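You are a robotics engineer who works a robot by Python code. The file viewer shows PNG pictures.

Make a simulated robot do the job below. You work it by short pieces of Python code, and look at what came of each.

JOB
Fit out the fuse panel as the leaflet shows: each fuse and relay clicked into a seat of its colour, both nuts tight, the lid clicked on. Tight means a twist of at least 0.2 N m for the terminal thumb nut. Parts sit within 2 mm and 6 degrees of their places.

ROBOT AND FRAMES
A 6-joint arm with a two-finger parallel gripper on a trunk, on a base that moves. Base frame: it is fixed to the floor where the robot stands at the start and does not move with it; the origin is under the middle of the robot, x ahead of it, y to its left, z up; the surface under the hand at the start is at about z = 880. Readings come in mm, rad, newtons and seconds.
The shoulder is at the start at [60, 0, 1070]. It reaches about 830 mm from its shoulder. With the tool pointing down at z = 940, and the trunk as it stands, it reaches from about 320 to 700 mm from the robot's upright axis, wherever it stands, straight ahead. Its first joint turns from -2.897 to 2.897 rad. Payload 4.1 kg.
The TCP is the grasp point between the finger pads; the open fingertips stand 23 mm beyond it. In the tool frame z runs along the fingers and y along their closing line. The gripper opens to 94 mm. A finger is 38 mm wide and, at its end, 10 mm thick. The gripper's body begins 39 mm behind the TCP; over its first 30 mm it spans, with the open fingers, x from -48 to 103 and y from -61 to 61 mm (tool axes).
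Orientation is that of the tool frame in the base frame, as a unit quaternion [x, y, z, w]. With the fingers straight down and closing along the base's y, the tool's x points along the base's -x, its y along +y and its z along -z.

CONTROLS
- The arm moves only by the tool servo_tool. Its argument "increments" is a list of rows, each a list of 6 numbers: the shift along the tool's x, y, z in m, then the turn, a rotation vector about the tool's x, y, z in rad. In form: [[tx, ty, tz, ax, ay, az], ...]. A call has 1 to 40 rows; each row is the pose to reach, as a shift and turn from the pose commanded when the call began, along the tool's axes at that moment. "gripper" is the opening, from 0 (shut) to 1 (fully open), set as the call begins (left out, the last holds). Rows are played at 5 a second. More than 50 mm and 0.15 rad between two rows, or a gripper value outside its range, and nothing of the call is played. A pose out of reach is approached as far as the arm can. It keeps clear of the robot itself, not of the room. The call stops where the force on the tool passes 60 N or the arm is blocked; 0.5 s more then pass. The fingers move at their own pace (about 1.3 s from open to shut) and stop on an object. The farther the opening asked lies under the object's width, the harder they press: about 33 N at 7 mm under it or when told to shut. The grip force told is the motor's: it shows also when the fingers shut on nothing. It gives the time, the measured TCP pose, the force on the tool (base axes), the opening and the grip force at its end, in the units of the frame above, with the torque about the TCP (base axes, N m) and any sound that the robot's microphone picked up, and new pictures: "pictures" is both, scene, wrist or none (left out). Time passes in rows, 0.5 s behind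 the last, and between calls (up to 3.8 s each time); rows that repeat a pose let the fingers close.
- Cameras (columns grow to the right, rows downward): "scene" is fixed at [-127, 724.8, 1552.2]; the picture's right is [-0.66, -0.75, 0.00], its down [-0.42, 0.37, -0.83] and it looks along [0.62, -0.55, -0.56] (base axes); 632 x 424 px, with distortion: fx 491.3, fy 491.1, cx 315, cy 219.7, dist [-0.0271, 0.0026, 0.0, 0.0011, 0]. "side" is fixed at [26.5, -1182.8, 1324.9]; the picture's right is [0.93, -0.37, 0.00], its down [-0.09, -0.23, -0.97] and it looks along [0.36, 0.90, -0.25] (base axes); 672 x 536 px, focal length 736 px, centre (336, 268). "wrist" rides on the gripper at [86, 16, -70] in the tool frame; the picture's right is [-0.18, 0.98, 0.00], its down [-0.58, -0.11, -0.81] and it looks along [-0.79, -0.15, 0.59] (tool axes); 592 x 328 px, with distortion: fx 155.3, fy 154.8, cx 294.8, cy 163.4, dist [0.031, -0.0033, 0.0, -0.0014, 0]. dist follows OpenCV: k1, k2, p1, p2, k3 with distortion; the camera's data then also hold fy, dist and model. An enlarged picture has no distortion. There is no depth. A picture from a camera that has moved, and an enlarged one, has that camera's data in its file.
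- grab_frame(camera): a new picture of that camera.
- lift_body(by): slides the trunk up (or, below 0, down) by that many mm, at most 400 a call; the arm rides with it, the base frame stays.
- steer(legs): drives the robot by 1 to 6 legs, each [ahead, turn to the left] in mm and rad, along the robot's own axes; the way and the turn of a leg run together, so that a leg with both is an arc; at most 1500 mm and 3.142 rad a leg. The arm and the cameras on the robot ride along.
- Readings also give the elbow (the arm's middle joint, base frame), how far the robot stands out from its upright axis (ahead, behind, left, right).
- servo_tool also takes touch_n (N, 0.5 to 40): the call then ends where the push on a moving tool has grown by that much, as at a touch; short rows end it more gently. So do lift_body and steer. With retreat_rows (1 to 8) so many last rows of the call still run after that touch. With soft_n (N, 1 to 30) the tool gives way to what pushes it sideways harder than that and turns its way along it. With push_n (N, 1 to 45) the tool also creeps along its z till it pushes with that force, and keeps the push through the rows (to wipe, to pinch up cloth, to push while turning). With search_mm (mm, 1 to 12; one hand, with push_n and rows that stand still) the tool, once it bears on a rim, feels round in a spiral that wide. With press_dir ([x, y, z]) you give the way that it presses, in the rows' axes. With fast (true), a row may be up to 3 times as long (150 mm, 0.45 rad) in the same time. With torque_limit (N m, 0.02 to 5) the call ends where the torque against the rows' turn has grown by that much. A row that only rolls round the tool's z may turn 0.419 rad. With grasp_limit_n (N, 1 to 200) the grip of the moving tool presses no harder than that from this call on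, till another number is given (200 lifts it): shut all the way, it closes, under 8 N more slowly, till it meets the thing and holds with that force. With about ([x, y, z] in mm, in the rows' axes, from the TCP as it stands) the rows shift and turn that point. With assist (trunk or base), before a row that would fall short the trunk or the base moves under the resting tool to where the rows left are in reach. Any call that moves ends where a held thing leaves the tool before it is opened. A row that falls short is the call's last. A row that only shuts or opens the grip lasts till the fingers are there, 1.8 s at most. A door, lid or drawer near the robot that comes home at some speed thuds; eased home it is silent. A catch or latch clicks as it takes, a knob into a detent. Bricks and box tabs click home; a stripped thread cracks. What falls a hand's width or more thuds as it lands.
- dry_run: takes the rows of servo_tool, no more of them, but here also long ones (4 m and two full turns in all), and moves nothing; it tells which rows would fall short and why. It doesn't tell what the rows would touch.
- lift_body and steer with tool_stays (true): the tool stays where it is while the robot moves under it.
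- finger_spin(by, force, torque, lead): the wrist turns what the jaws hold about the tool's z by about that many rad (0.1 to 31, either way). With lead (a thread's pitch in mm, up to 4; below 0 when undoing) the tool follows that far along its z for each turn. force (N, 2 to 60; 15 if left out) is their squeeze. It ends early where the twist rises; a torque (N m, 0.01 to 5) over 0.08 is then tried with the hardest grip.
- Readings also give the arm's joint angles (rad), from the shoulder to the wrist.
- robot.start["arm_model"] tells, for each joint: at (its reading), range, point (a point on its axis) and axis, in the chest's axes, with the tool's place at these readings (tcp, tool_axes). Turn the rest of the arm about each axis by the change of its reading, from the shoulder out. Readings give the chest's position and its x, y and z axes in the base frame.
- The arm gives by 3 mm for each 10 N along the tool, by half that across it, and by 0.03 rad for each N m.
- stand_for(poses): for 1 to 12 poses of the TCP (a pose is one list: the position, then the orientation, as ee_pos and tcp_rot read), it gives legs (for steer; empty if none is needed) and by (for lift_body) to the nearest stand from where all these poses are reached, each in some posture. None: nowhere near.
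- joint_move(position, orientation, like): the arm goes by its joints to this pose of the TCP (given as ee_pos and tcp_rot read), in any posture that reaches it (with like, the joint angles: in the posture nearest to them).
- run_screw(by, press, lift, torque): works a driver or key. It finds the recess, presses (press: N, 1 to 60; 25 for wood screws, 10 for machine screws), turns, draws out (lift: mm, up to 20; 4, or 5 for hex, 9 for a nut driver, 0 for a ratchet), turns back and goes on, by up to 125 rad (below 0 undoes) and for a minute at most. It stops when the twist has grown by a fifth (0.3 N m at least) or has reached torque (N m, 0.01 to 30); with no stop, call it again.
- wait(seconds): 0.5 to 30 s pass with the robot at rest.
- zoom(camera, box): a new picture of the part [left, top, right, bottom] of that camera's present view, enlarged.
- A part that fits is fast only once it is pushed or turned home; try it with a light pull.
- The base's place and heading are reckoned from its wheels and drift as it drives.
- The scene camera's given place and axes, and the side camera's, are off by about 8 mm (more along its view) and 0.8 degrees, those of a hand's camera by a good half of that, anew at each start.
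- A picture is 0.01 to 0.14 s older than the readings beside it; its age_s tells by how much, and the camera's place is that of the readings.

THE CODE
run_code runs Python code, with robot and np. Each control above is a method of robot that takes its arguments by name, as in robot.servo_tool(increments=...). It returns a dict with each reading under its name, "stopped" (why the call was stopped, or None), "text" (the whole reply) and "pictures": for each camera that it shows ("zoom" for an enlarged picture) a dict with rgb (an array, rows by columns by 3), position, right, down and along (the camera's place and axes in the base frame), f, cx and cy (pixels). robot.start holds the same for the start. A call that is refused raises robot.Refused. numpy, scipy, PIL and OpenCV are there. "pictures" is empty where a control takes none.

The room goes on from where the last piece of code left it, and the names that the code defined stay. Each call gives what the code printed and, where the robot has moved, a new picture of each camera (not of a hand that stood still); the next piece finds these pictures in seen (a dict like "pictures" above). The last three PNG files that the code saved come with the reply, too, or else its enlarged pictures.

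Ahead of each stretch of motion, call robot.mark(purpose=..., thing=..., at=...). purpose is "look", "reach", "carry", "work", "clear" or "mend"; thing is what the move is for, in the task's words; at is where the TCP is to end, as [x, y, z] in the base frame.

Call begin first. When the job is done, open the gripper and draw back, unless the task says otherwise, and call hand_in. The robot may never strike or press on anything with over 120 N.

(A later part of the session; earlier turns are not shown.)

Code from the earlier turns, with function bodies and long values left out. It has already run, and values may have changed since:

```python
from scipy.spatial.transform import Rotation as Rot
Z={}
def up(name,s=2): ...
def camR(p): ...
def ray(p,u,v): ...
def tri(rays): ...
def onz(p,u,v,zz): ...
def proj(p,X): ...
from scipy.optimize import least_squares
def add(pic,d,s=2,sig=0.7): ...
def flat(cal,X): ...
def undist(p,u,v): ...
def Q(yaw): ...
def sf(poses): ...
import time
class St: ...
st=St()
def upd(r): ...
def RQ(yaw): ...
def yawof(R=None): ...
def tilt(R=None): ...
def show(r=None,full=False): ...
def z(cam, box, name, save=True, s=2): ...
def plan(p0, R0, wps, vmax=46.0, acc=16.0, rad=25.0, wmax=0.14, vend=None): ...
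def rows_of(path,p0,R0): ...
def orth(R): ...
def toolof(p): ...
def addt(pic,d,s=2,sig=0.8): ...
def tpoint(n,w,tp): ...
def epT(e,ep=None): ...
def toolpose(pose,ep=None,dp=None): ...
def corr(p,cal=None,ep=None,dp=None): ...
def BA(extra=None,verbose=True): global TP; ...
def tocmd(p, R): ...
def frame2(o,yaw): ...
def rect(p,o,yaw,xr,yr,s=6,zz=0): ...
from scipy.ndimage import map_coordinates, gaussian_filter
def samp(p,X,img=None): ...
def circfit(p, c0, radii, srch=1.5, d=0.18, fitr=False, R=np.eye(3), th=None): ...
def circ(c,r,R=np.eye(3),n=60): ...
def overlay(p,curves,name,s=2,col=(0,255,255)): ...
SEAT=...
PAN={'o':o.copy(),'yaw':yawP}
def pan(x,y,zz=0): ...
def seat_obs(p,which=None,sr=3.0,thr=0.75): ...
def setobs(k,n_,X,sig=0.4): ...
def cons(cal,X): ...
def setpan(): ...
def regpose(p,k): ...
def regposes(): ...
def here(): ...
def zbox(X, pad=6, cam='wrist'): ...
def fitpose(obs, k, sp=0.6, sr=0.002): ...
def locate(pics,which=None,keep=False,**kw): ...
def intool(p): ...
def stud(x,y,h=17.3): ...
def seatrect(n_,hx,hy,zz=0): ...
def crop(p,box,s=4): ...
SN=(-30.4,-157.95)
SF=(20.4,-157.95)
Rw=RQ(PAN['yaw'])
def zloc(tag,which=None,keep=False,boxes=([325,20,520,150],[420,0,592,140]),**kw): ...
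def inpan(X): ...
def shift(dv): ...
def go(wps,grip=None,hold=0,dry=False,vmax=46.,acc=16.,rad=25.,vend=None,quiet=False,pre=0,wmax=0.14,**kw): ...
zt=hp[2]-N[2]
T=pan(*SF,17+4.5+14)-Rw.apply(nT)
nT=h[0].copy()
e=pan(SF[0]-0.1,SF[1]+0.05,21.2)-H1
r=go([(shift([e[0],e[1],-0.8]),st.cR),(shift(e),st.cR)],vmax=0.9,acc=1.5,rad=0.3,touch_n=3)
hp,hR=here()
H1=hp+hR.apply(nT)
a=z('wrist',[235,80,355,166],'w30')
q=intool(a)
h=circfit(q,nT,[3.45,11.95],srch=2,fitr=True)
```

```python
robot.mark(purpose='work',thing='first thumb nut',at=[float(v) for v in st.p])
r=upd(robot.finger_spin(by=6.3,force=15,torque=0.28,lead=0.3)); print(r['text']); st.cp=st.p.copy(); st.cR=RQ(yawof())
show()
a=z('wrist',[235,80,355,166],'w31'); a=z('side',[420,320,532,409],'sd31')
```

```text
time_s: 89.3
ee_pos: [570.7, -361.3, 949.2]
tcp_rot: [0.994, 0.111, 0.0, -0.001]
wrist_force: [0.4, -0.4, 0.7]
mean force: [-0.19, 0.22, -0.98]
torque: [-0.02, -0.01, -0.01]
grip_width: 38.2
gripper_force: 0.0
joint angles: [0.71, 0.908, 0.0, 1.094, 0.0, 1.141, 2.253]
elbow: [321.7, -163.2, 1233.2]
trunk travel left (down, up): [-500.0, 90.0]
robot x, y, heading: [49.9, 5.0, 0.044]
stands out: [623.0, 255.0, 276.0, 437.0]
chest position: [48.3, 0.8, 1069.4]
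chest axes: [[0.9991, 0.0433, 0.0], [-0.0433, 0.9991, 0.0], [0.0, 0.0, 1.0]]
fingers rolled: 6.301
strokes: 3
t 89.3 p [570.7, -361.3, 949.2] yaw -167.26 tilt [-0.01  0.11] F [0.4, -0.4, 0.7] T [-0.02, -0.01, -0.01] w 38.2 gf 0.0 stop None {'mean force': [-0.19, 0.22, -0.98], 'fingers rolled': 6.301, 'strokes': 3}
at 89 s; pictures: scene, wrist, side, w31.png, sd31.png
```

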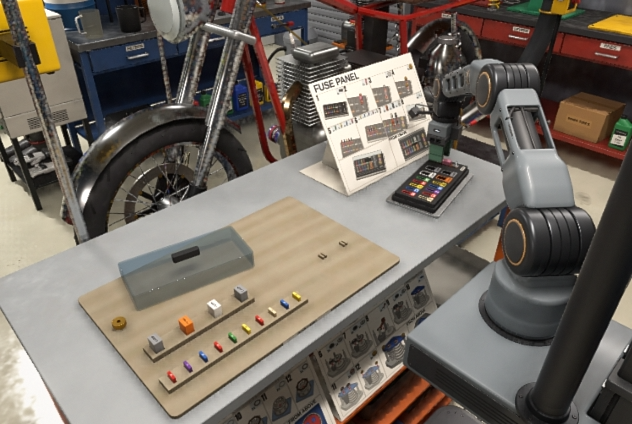

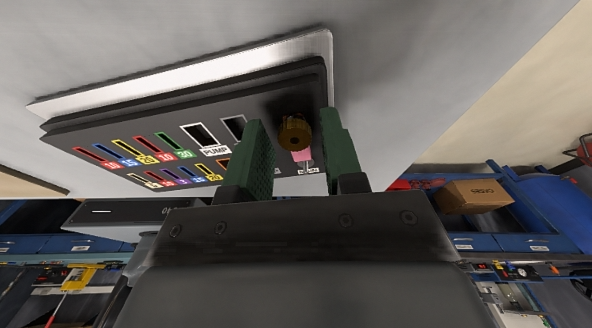

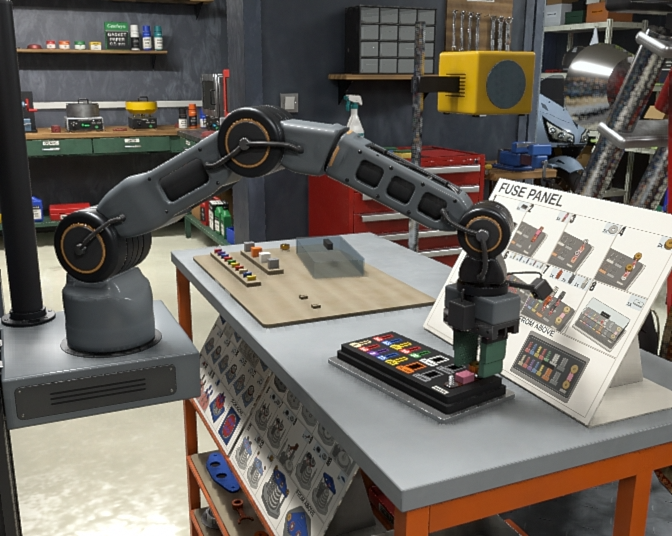

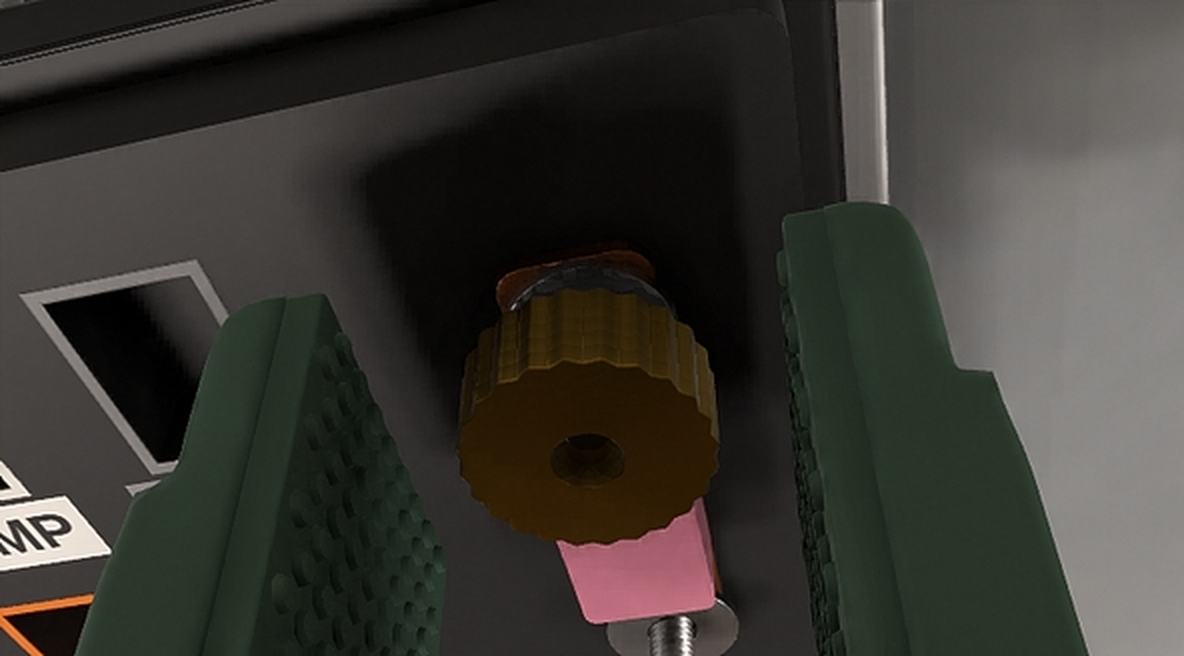

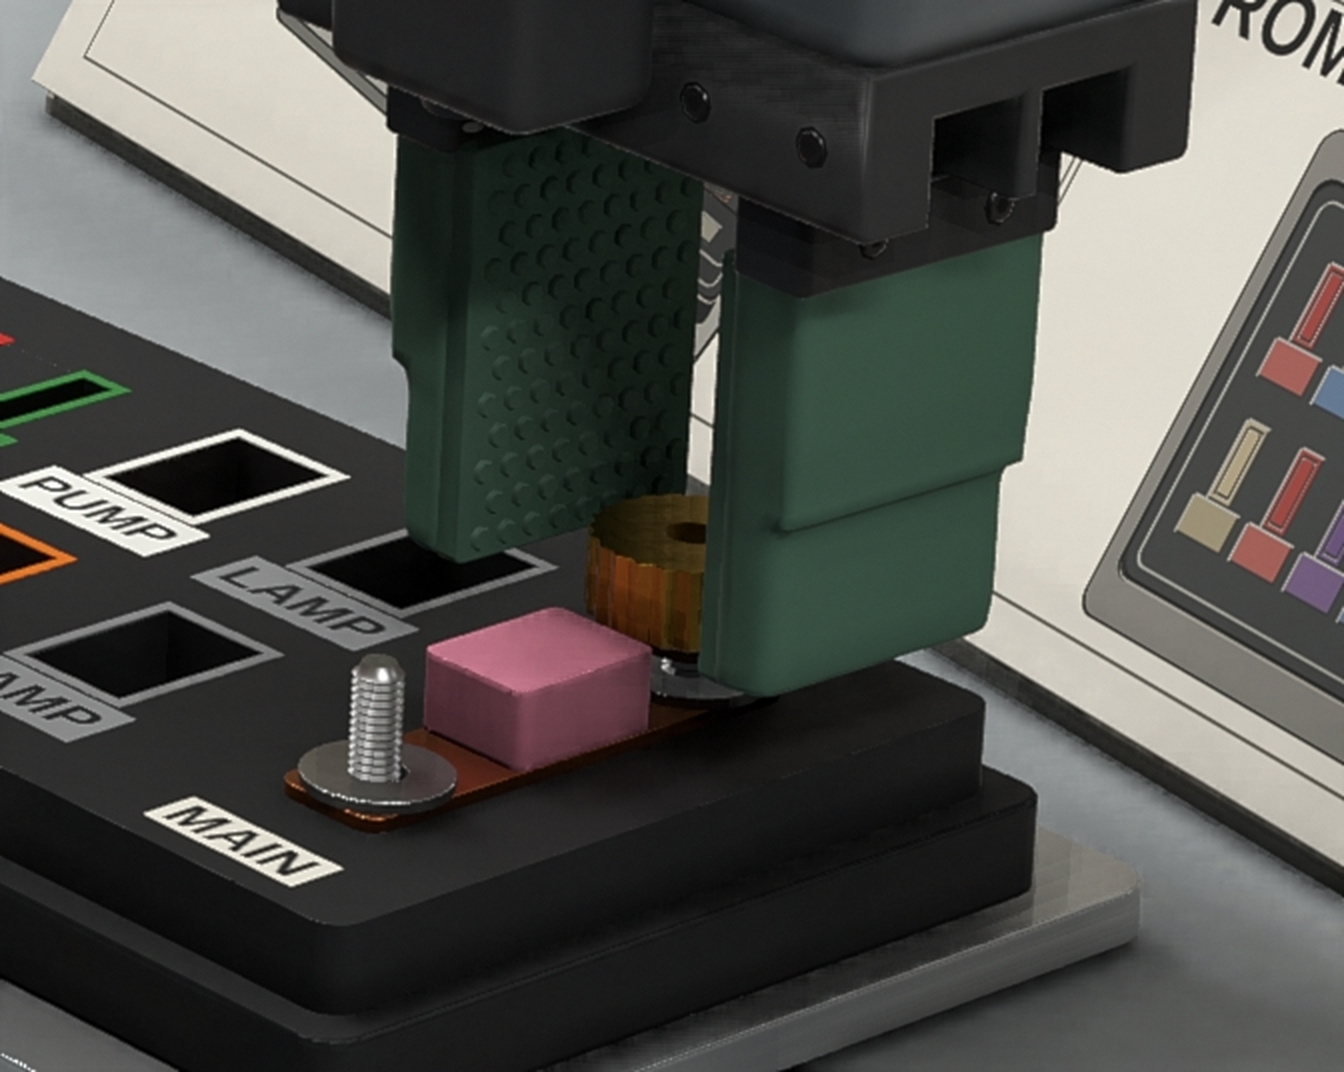

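```python
def nuth(p,S,h0,rng=3.0,radii=(3.45,11.93)):
    th=np.linspace(0,2*np.pi,90,endpoint=False); e=np.stack([np.cos(th),np.sin(th),0*th],-1); img=gaussian_filter(p['rgb'].astype(float),(0.6,0.6,0))
    hs=np.arange(h0-rng,h0+rng,0.05); sc=[]
    for hh in hs:
        c=pan(*S,hh); sc.append(np.mean([np.sqrt(1+np.linalg.norm(samp(p,c+e*(r_+.2),img)-samp(p,c+e*(r_-.2),img),axis=-1)).mean() for r_ in radii]))
    return hs[int(np.argmax(sc))],max(sc)
zloc('w31',boxes=([60,100,260,200],[140,100,260,170]),keep=True); hp,hR=here(); print('tool',inpan(hp),'tips',inpan(hp)[2]-23.1)
hn=nuth(corr(Z['w31']),SF,21); print(hn,nuth(corr(Z['sd31']),SF,21))
q=corr(Z['sd26']); C=np.array([onz(q,u/2,v/2,PAN['o'][2]+12) for u,v in [(594,568),(778,507),(914,567),(730,630)]]); print(inpan(C))
overlay(corr(Z['w31']),[circ(pan(*SF,hn[0]),r_) for r_ in (3.45,11.93)],'ov')
overlay(crop(corr(Z['sd31']),[180,220,420,400]),[circ(pan(*SF,hn[0]),r_) for r_ in (3.45,11.93)]+[seatrect((-4.8,-157.95),10,8,zz) for zz in(12,2)],'ov2',s=5)
```

```text
seats ['F0', 'F1', 'F2', 'F3', 'F4', 'N0', 'N1', 'N2', 'N3', 'N4', 'RF0', 'F4', 'RF0'] dpose [-1.49  0.27  0.18 -0.17  1.18 -1.07] rms 0.13
tool [  19.7038 -158.0663   36.7312] tips 13.631248194281085
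(np.float64(20.15000000000003), np.float64(4.577400151573957)) (np.float64(20.450000000000035), np.float64(3.0703804017833796))
[[ -15.3568 -150.2527   12.    ]
 [   6.4661 -149.9059   12.    ]
 [   6.4068 -165.4942   12.    ]
 [ -15.4563 -165.9398   12.    ]]
at 89 s; pictures: ov.png, ov2.png
```

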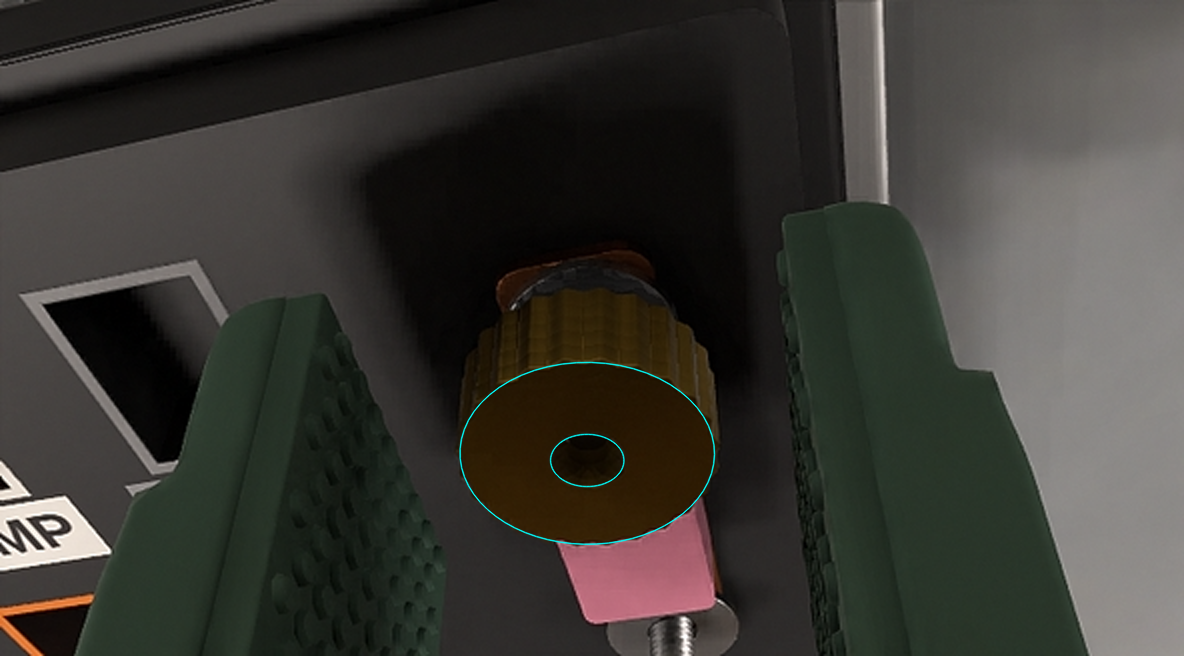

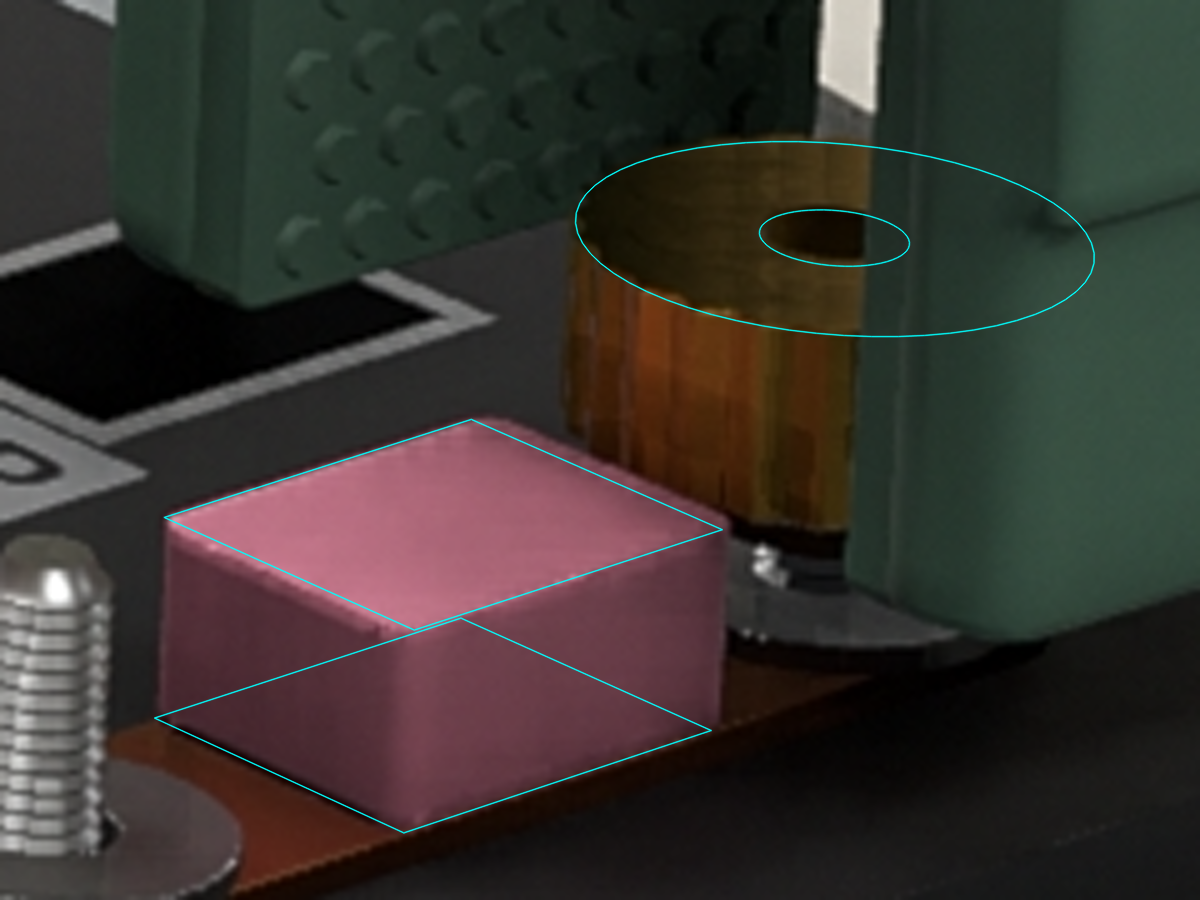

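```python
r=upd(robot.finger_spin(by=26,force=15,torque=0.28,lead=0.25)); print(r['text']); st.cp=st.p.copy(); st.cR=RQ(yawof())
show()
a=z('wrist',[235,80,355,166],'w32'); a=z('side',[420,320,532,409],'sd32')
print(nuth(corr(Z['w32']),SF,19),nuth(corr(Z['sd32']),SF,19))
```

```text
time_s: 153.9
ee_pos: [571.4, -361.7, 947.4]
tcp_rot: [1.0, -0.009, 0.005, 0.0]
wrist_force: [-0.2, -1.2, 0.3]
mean force: [-0.2, 0.04, -0.08]
torque: [0.0, -0.03, 0.0]
grip_width: 58.4
gripper_force: 0.1
joint angles: [0.712, 0.908, 0.0, 1.1, 0.007, 1.127, 2.489]
elbow: [316.8, -163.2, 1234.0]
trunk travel left (down, up): [-500.0, 90.0]
robot x, y, heading: [49.9, 5.0, 0.044]
stands out: [622.0, 255.0, 276.0, 438.0]
chest position: [48.3, 0.8, 1069.4]
chest axes: [[0.9991, 0.0434, 0.0], [-0.0434, 0.9991, 0.0], [0.0, 0.0, 1.0]]
fingers rolled: 13.038
strokes: 6
t 153.9 p [571.4, -361.7, 947.4] yaw 178.97 tilt [ 0.57 -0.01] F [-0.2, -1.2, 0.3] T [0.0, -0.03, 0.0] w 58.4 gf 0.1 stop None {'mean force': [-0.2, 0.04, -0.08], 'fingers rolled': 13.038, 'strokes': 6}
(np.float64(16.450000000000006), np.float64(3.2221333118758757)) (np.float64(17.850000000000026), np.float64(3.012435600058309))
at 154 s; pictures: scene, wrist, side, w32.png, sd32.png
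```

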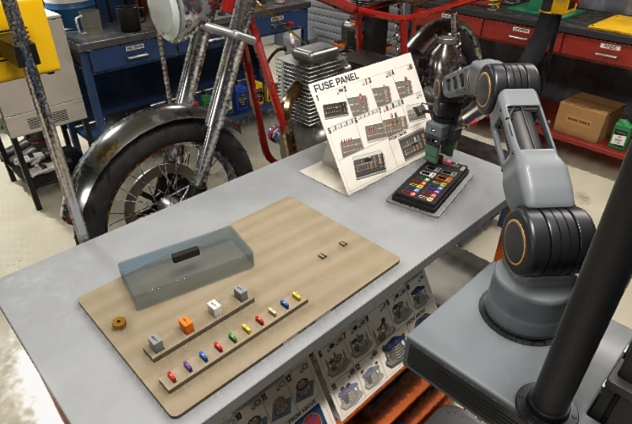

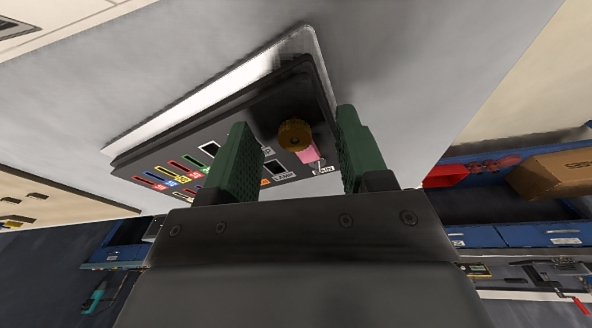

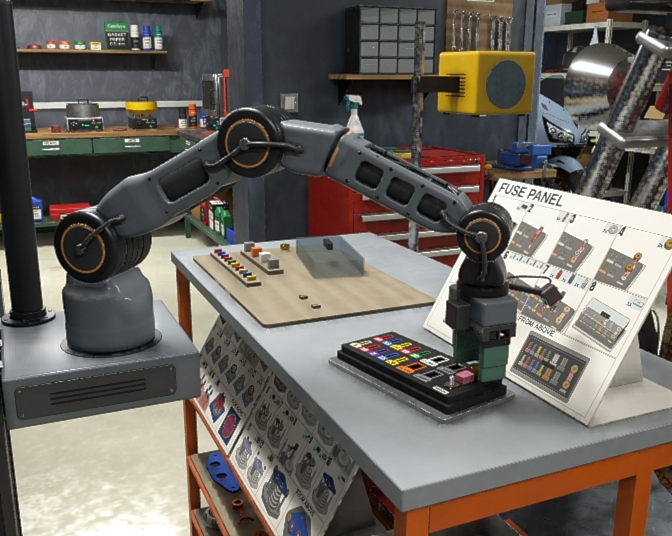

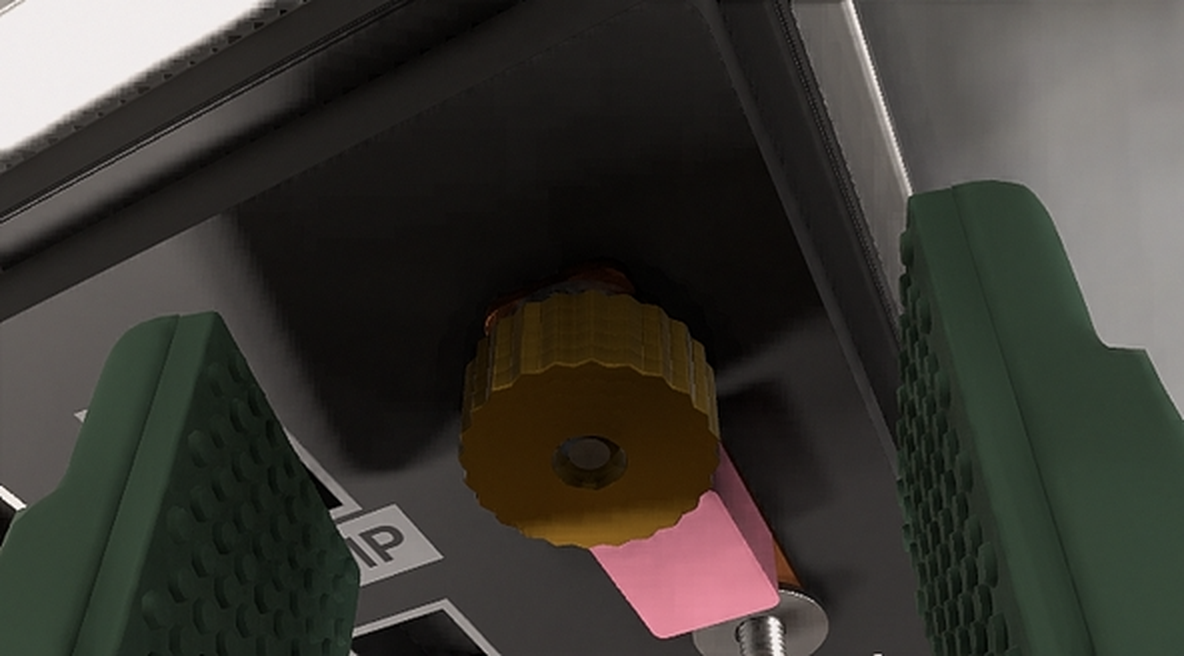

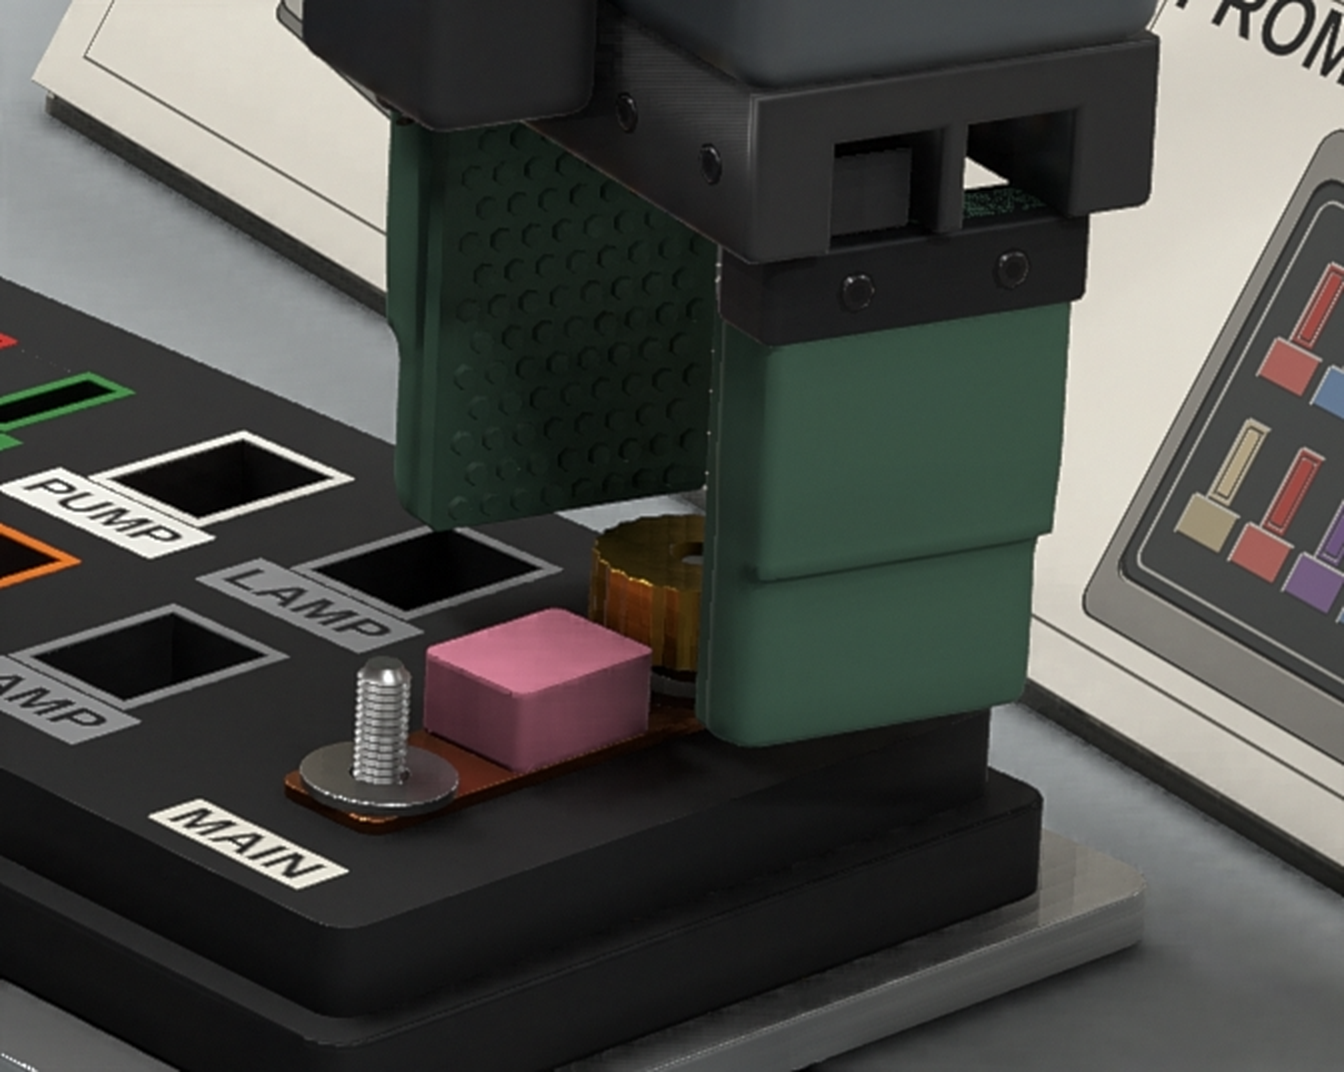

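```python
def refit_panel(pics,which=None,verbose=True):
    # panel's x, y, yaw from the fixed cameras
    for it in range(2):
        obs=[]
        for nm in pics:
            q=corr(Z[nm]); obs+=[(q,n_,v[0]) for n_,v in seat_obs(q,which,thr=0.83).items()]
        o0,y0=PAN['o'].copy(),PAN['yaw']
        def res(x):
            f=frame2(o0+[x[0],x[1],0],y0+x[2]); return np.concatenate([proj(q,f([*SEAT[n_],0]))-uv for q,n_,uv in obs]+[x*0.05])
        s=least_squares(res,np.zeros(3),loss='soft_l1',f_scale=0.4); PAN['o']=o0+[s.x[0],s.x[1],0]; PAN['yaw']=y0+s.x[2]
    if verbose: print(len(obs),PAN,'rms',np.sqrt(np.mean(s.fun**2)).round(2))
def fixed(tag):
    z('side',[335,325,515,425],'sdP'+tag,save=False); z('scene',[380,148,485,218],'scP'+tag,save=False); return ['sdP'+tag,'scP'+tag]
PAN0={k:np.copy(v) for k,v in PAN.items()}; print(PAN0)
refit_panel(['sd_panel','sc_panel']); PANf0={k:np.copy(v) for k,v in PAN.items()}
refit_panel(fixed('32')+['sd32'])
print('stud moved',pan(*SF)-frame2(PANf0['o'],PANf0['yaw'])([*SF,0]))
zloc('w32',boxes=([100,110,260,200],[150,130,300,200]),sp=1.0); hp,hR=here(); print('tool',inpan(hp),'tips',inpan(hp)[2]-23.1,tilt(hR))
hn=nuth(corr(Z['w32']),SF,18); print(hn,nuth(corr(Z['sd32']),SF,18))
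overlay(crop(corr(Z['sd32']),[140,220,420,420]),[circ(pan(*SF,17.6),r_) for r_ in (3.45,11.93)]+stud(*SN,17)+[seatrect((-4.8,-157.95),11,8,zz) for zz in(12,2)],'ov2',s=5)
a=z('scene',[405,130,485,185],'sc32')
```

```text
{'o': array([ 510.6236, -212.7066,  912.3182]), 'yaw': array(14.3403)}
28 {'o': array([ 510.6285, -212.714 ,  912.3182]), 'yaw': np.float64(14.33264823137594)} rms 0.03
30 {'o': array([ 510.8768, -213.4607,  912.3182]), 'yaw': np.float64(14.371333832013796)} rms 0.04
stud moved [ 0.3482 -0.7069  0.    ]
seats ['F0', 'F1', 'F2', 'F3', 'F4', 'N0', 'F2', 'F3', 'F4', 'N0', 'RN1'] dpose [-0.99  0.4  -0.02  0.86  0.23 -0.54] rms 0.12
tool [  20.08   -157.8503   34.6928] tips 11.592783917722976 [0.4652 0.0346]
(np.float64(17.950000000000042), np.float64(4.757455281267752)) (np.float64(18.050000000000043), np.float64(3.2572102917127133))
at 154 s; pictures: ov2.png, sc32.png
```

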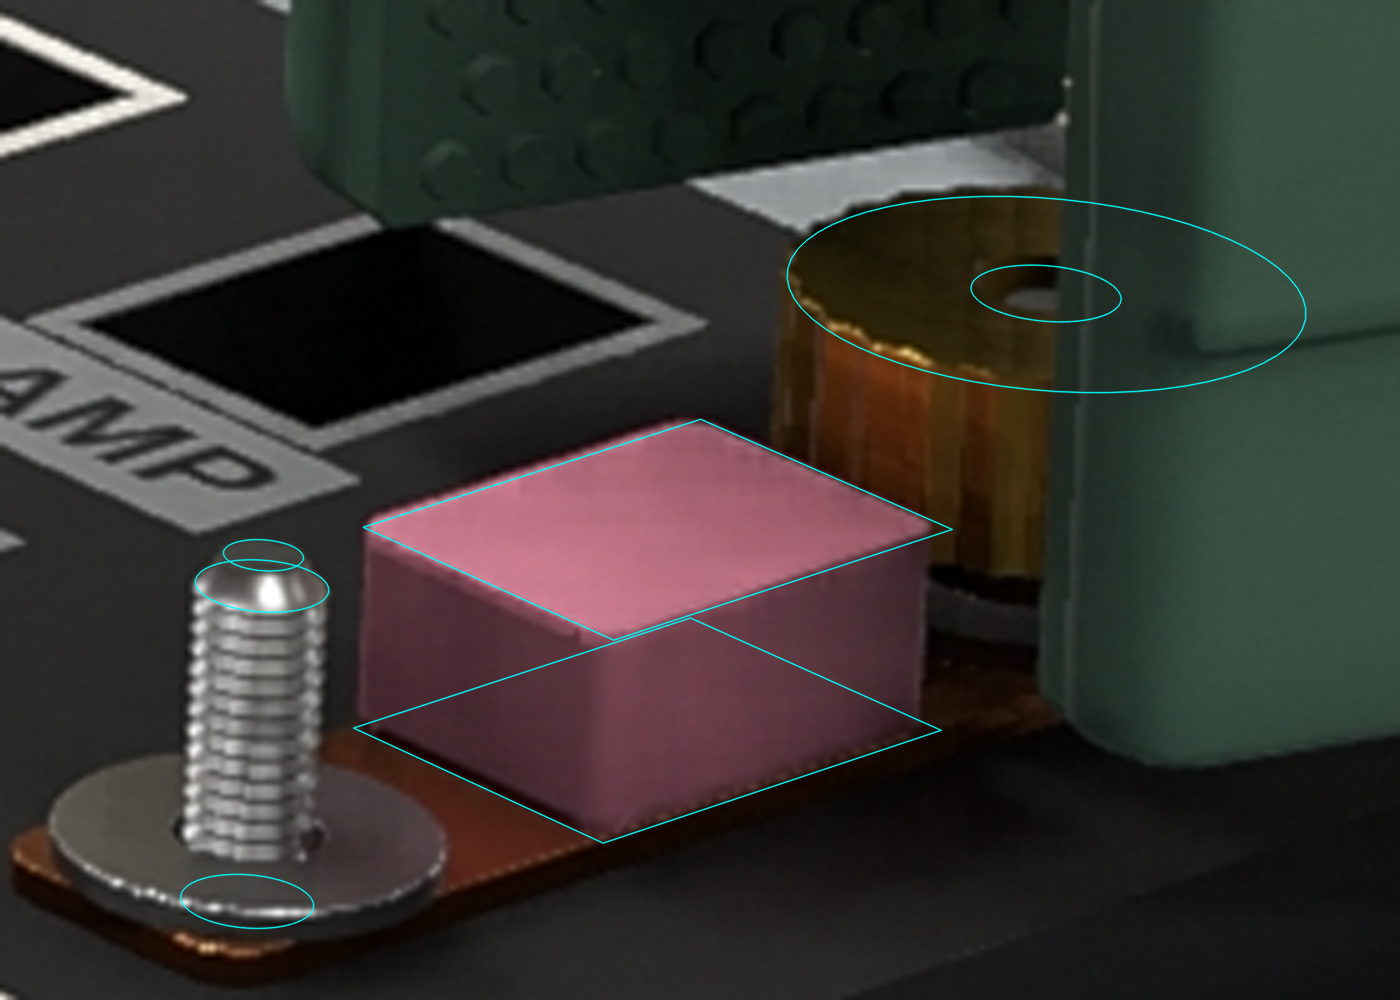

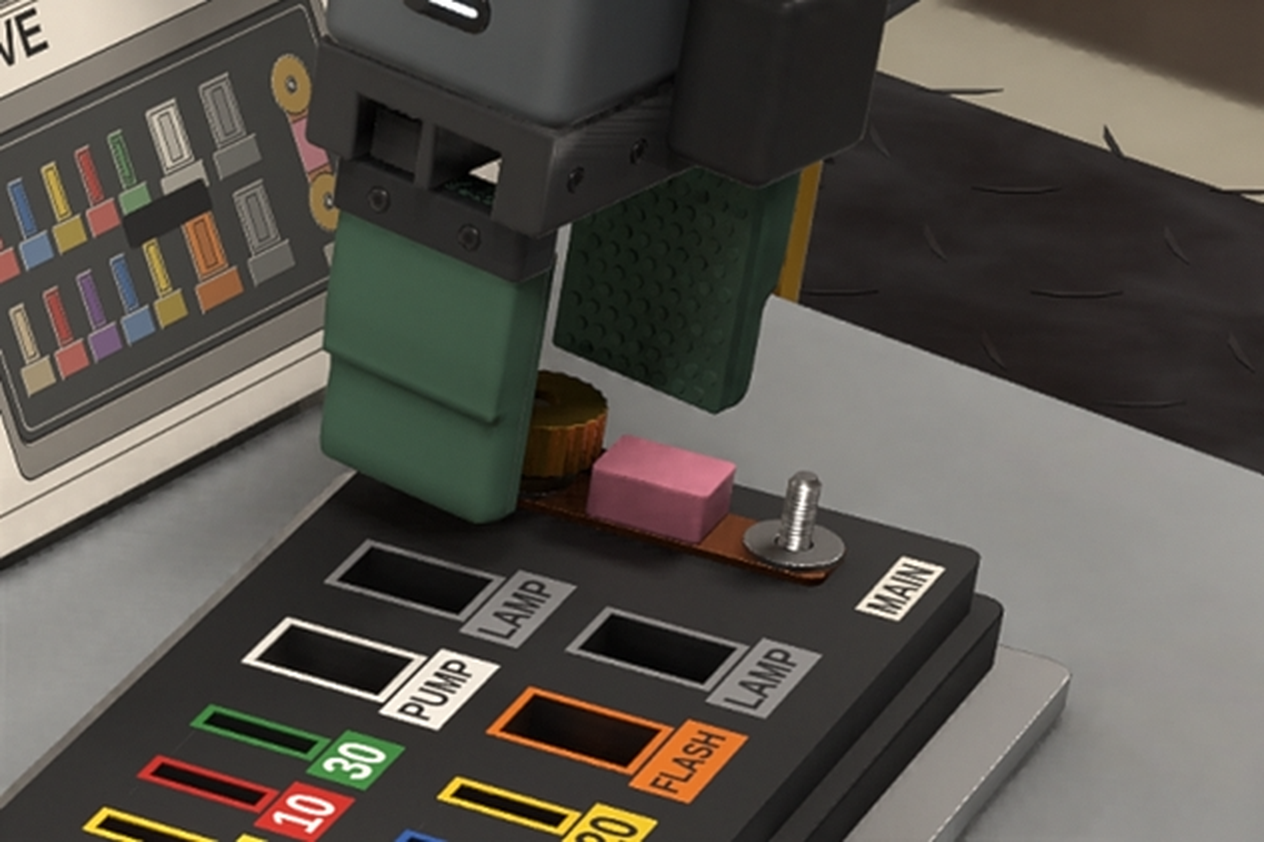

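```python
def play(path,grip=None,quiet=False,**kw):
    rows=rows_of(path,st.cp,st.cR)
    if grip is not None: kw['gripper']=float(np.clip(grip/94.3,0,1))
    r=upd(robot.servo_tool(increments=rows,**kw))
    if r['stopped']: st.cp=st.p.copy() if 'measured' in r['stopped'] else path[-1][0]; st.cR=st.R if 'measured' in r['stopped'] else RQ(yawof())
    else: st.cp,st.cR=path[-1]
    if not quiet: show(); print('   q6',r['joint angles'][-1])
    return r
def rollpath(p,R,th,step,acc=None,dz=0):
    acc=acc or step/2
    for n_ in range(1,200):
        i=np.arange(n_)+0.5; v=np.minimum(step,np.minimum(acc*i,acc*(n_-i)))
        if v.sum()>=abs(th): break
    s=np.cumsum(v)/v.sum()
    return [(p+np.array([0,0,dz*x]),R*Rot.from_rotvec([0,0,th*x])) for x in s]
st.cR=st.R; st.cp=st.p.copy()
e=pan(*SF,13.3+23.1)-hp; print(e)
p1=shift(e); R1=RQ(yawof())
path=[(st.cp+[0,0,e[2]+0.6],st.cR),(p1+[0,0,0.6],R1)]+rollpath(p1+[0,0,0.6],R1,-4.3,0.4)
robot.mark(purpose='work',thing='first thumb nut',at=[float(v) for v in p1])
r=play(path,grip=32)
zloc('w33',boxes=([320,0,520,130],[380,0,592,130],[200,0,400,110]),sp=1.0); hp,hR=here(); print('tool',inpan(hp),'tips',inpan(hp)[2]-23.1,tilt(hR))
a=z('wrist',[235,80,355,166],'w33')
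```

```text
[ 0.3347 -0.0172  1.7072]
t 157.3 p [571.5, -361.7, 949.6] yaw 65.76 tilt [-0.19  0.29] F [0.3, 0.8, 0.4] T [-0.01, 0.03, 0.02] w 32.3 gf 0.0 stop None {"joints allow a turn about the tool's z of": [4.712, -1.047]}
   q6 -1.817
no seats seen
tool [  22.3051 -158.4098   37.5764] tips 14.476418332749084 [-0.1806  0.3259]
at 157 s; pictures: scene, wrist, side, w33.png
```

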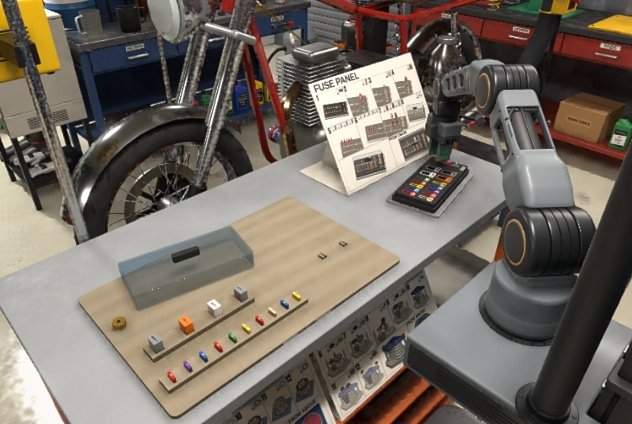

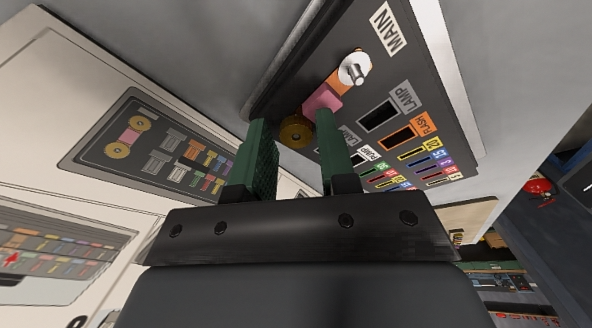

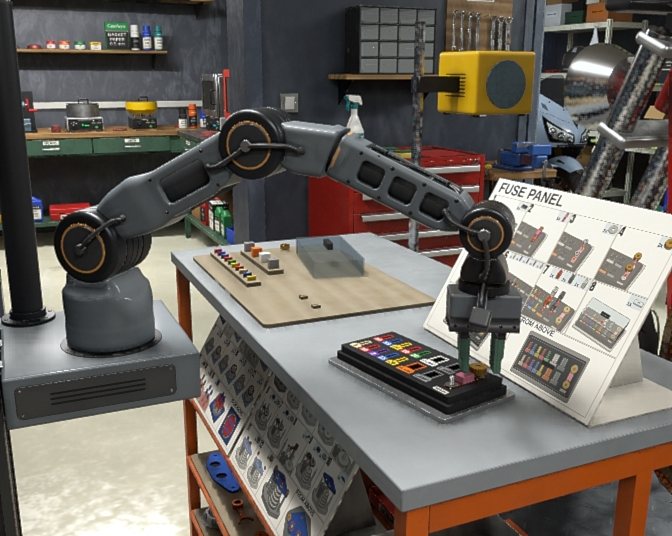

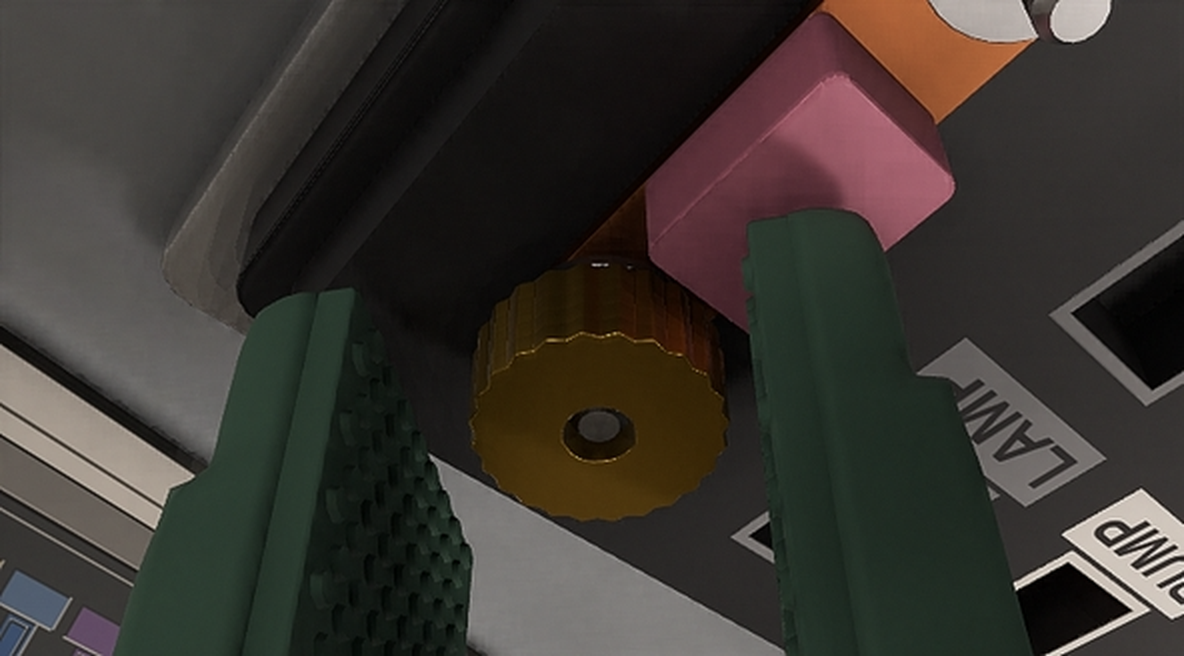

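```python
zloc('w33',boxes=([335,85,480,195],),sp=1.0); hp,hR=here(); print('tool',inpan(hp),'tips',inpan(hp)[2]-23.1,tilt(hR))
print(nuth(corr(Z['w33']),SF,18))
q=intool(Z['w33']); print(circfit(q,[0,0,inpan(hp)[2]-18],[3.45,11.95],srch=2.5,fitr=True))
```

```text
seats ['F2', 'F3', 'F4', 'N0', 'N1', 'N2', 'N3', 'N4', 'RN0', 'RN1'] dpose [-0.17  0.32 -0.09 -0.28  0.15 -0.14] rms 0.14
tool [  22.2177 -158.0578   37.4901] tips 14.390054753265098 [-0.1892  0.3102]
(np.float64(18.050000000000043), np.float64(4.762957059548233))
(array([ 1.0672,  1.1027, 19.4901]), [np.float64(3.4279647409339487), np.float64(11.990886535176347)], np.float64(5.432651007636128))
at 157 s; pictures: 222_zoom.png
```

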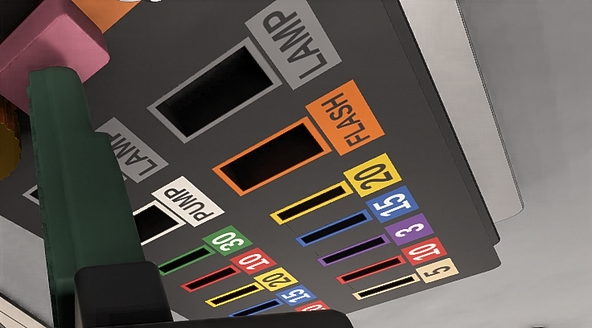

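```python
so=seat_obs(corr(Z['sd31'])); 
t0=time.time(); P=BA(cons); setpan(); print(time.time()-t0)
refit_panel(['sdP32','scP32','sd32'])
for tag in ['w32','w33']:
    locate([k for k in Z if k.startswith(tag) and k!=tag and Z[k]['pose']==Z[tag]['pose']],sp=1.0); hp,hR=toolpose(Z[tag]['pose']); print(tag,'tool',inpan(hp),'tips',inpan(hp)[2]-23.1)
hp,hR=here()
```

```text
out sc_b2 wB [-2.  -0.7]
rms 0.44972176967195215 {'scene': array([ 0.3657, -0.7153,  4.2308, -0.0042,  0.0029,  0.0012]), 'side': array([ 2.7712, -2.3628, -0.5245, -0.005 , -0.0047, -0.0049]), 'wrist': array([ 0.6571, -1.1513, 10.0706,  0.0033, -0.0057,  0.0036])} 
TP [ 26.52  21.61  39.37 -48.41   6.71 -48.66 -75.45  18.54   0.85  22.93] EP {0: array([ 0.0672, -0.5773,  0.0001]), 1: array([0., 0., 0.])}
{1: [0.0, -0.0, -0.1, 0.5, 0.1, 0.0], 2: [-0.1, 0.2, -0.0, 1.1, 0.1, -0.2], 3: [0.6, 0.2, 0.0, -0.1, -0.2, 0.0], 4: [0.1, 0.5, -0.5, 0.3, -0.1, -0.1], 6: [-0.3, 0.3, -0.0, -1.2, 0.2, 0.6], 7: [-0.4, 0.5, -0.1, -0.1, -0.0, 0.1], 8: [-0.2, -0.2, 0.0, -0.1, -0.1, -0.0], 11: [0.0, -0.2, -0.1, -0.4, -0.1, 0.1], 9: [0.2, -0.4, 0.0, 0.0, 0.0, 0.0], 10: [0.2, -0.4, 0.1, -0.0, -0.0, -0.0], 12: [0.2, 0.1, -0.1, -1.1, -0.0, -0.2], 13: [1.1, -0.4, -0.0, -0.2, 0.3, -0.4], 18: [-0.7, 0.5, -0.1, -0.1, 0.0, 0.3], 19: [0.0, 0.3, -0.6, -0.7, -0.2, -0.2], 20: [-0.3, 0.3, 0.1, 0.6, 0.2, -0.2], 25: [-0.0, 0.1, 0.6, 0.4, -0.0, 0.2], 26: [0.2, 0.0, -0.9, -0.9, -0.4, -0.2], 31: [0.2, -1.2, -0.7, -0.4, -0.1, -0.1], 32: [-0.1, 0.6, 0.2, 0.3, 0.1, 0.2], 33: [0.6, -1.0, -0.6, -0.6, -0.3, -1.2], 34: [-0.4, 0.2, 0.2, -0.1, 0.3, -0.4], 35: [-1.0, 0.4, -0.0, 0.9, 0.2, -0.5], 36: [-0.2, 0.3, -0.1, -0.3, 0.2, -0.1], 15: [0.1, 0.1, 0.0, 0.0, -0.0, 0.0], 22: [-0.4, -0.3, 0.0, -0.1, 0.1, -0.2], 28: [0.3, -0.1, 0.2, -0.0, -0.0, 0.0]}
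sd wrist [0.084  0.6116 0.4864 0.0007 0.0005 0.0005]
{'o': array([ 511.1197, -212.8451,  912.2157]), 'yaw': np.float64(14.34850055698452)}
36.93854522705078
30 {'o': array([ 511.3708, -213.6036,  912.2157]), 'yaw': np.float64(14.388860540636776)} rms 0.04
seats ['F0', 'F1', 'F2', 'F3', 'F4', 'N0', 'F2', 'F3', 'F4', 'N0', 'RN1'] dpose [ 0.05  0.22 -0.03  0.73  0.04 -0.28] rms 0.09
w32 tool [  20.5521 -158.0327   34.7942] tips 11.69419148273689
seats ['F2', 'F3', 'F4', 'N0', 'N1', 'N2', 'N3', 'N4', 'RN0', 'RN1'] dpose [ 0.07 -0.24 -0.1  -0.16  0.27  0.25] rms 0.14
w33 tool [  21.8201 -158.4094   37.5832] tips 14.483226525103554
at 157 s; pictures: none, as the robot has not moved
```

```python
e=pan(*SF,13.4+23.1)-hp; print(e)
r=go([(shift(e),st.cR)],quiet=True)
zloc('w34',boxes=([335,85,480,195],),sp=1.0); hp,hR=here(); print('tool',inpan(hp),'tips',inpan(hp)[2]-23.1,tilt(hR))
if np.linalg.norm(inpan(hp)[:2]-SF)<0.9 and inpan(hp)[2]-23.1>12.7:
    r=go([(st.cp,st.cR)],grip=0,grasp_limit_n=18)
    r=play(rollpath(st.cp,st.cR,3.6,0.12,0.06),torque_limit=0.1); print(r['text'])
    a=z('side',[420,320,532,409],'sd34')
```

```text
[-1.4897  0.092  -1.0832]
seats ['F2', 'F3', 'N0', 'N1', 'N2', 'N3', 'N4', 'RN0', 'RN1'] dpose [-0.79  0.55 -0.12 -0.49  0.34 -0.26] rms 0.09
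tool [  19.688  -157.5258   36.6292] tips 13.529195904674474 [-0.2295  0.3606]
t 159.1 p [569.8, -361.9, 948.0] yaw 65.66 tilt [-0.12  0.19] F [-0.5, 0.7, -0.2] T [0.02, 0.05, 0.0] w 23.8 gf 15.9 stop None {'mean force': [1.0, -0.58, 0.18], "joints allow a turn about the tool's z of": [4.712, -1.047]}
   meas-cmd [-0.45 -0.27 -0.62] [0.19 0.12 0.32]
t 166.1 p [571.3, -361.1, 949.1] yaw -140.99 tilt [0.07 0.15] F [0.8, 2.7, -0.5] T [0.04, -0.04, 0.04] w 23.8 gf 16.1 stop None {"joints allow a turn about the tool's z of": [1.222, -4.712]}
   q6 1.789
time_s: 166.1
ee_pos: [571.3, -361.1, 949.1]
tcp_rot: [0.943, 0.334, 0.001, -0.001]
wrist_force: [0.8, 2.7, -0.5]
torque: [0.04, -0.04, 0.04]
grip_width: 23.8
gripper_force: 16.1
joint angles: [0.712, 0.909, 0.0, 1.093, 0.003, 1.138, 1.789]
elbow: [318.4, -161.2, 1233.1]
joints allow a turn about the tool's z of: [1.222, -4.712]
trunk travel left (down, up): [-500.0, 90.0]
robot x, y, heading: [49.9, 5.0, 0.044]
stands out: [615.0, 255.0, 276.0, 440.0]
chest position: [48.5, 0.9, 1069.4]
chest axes: [[0.9991, 0.0435, -0.0003], [-0.0435, 0.9991, -0.0001], [0.0002, 0.0001, 1.0]]
at 166 s; pictures: scene, wrist, side, sd34.png
```

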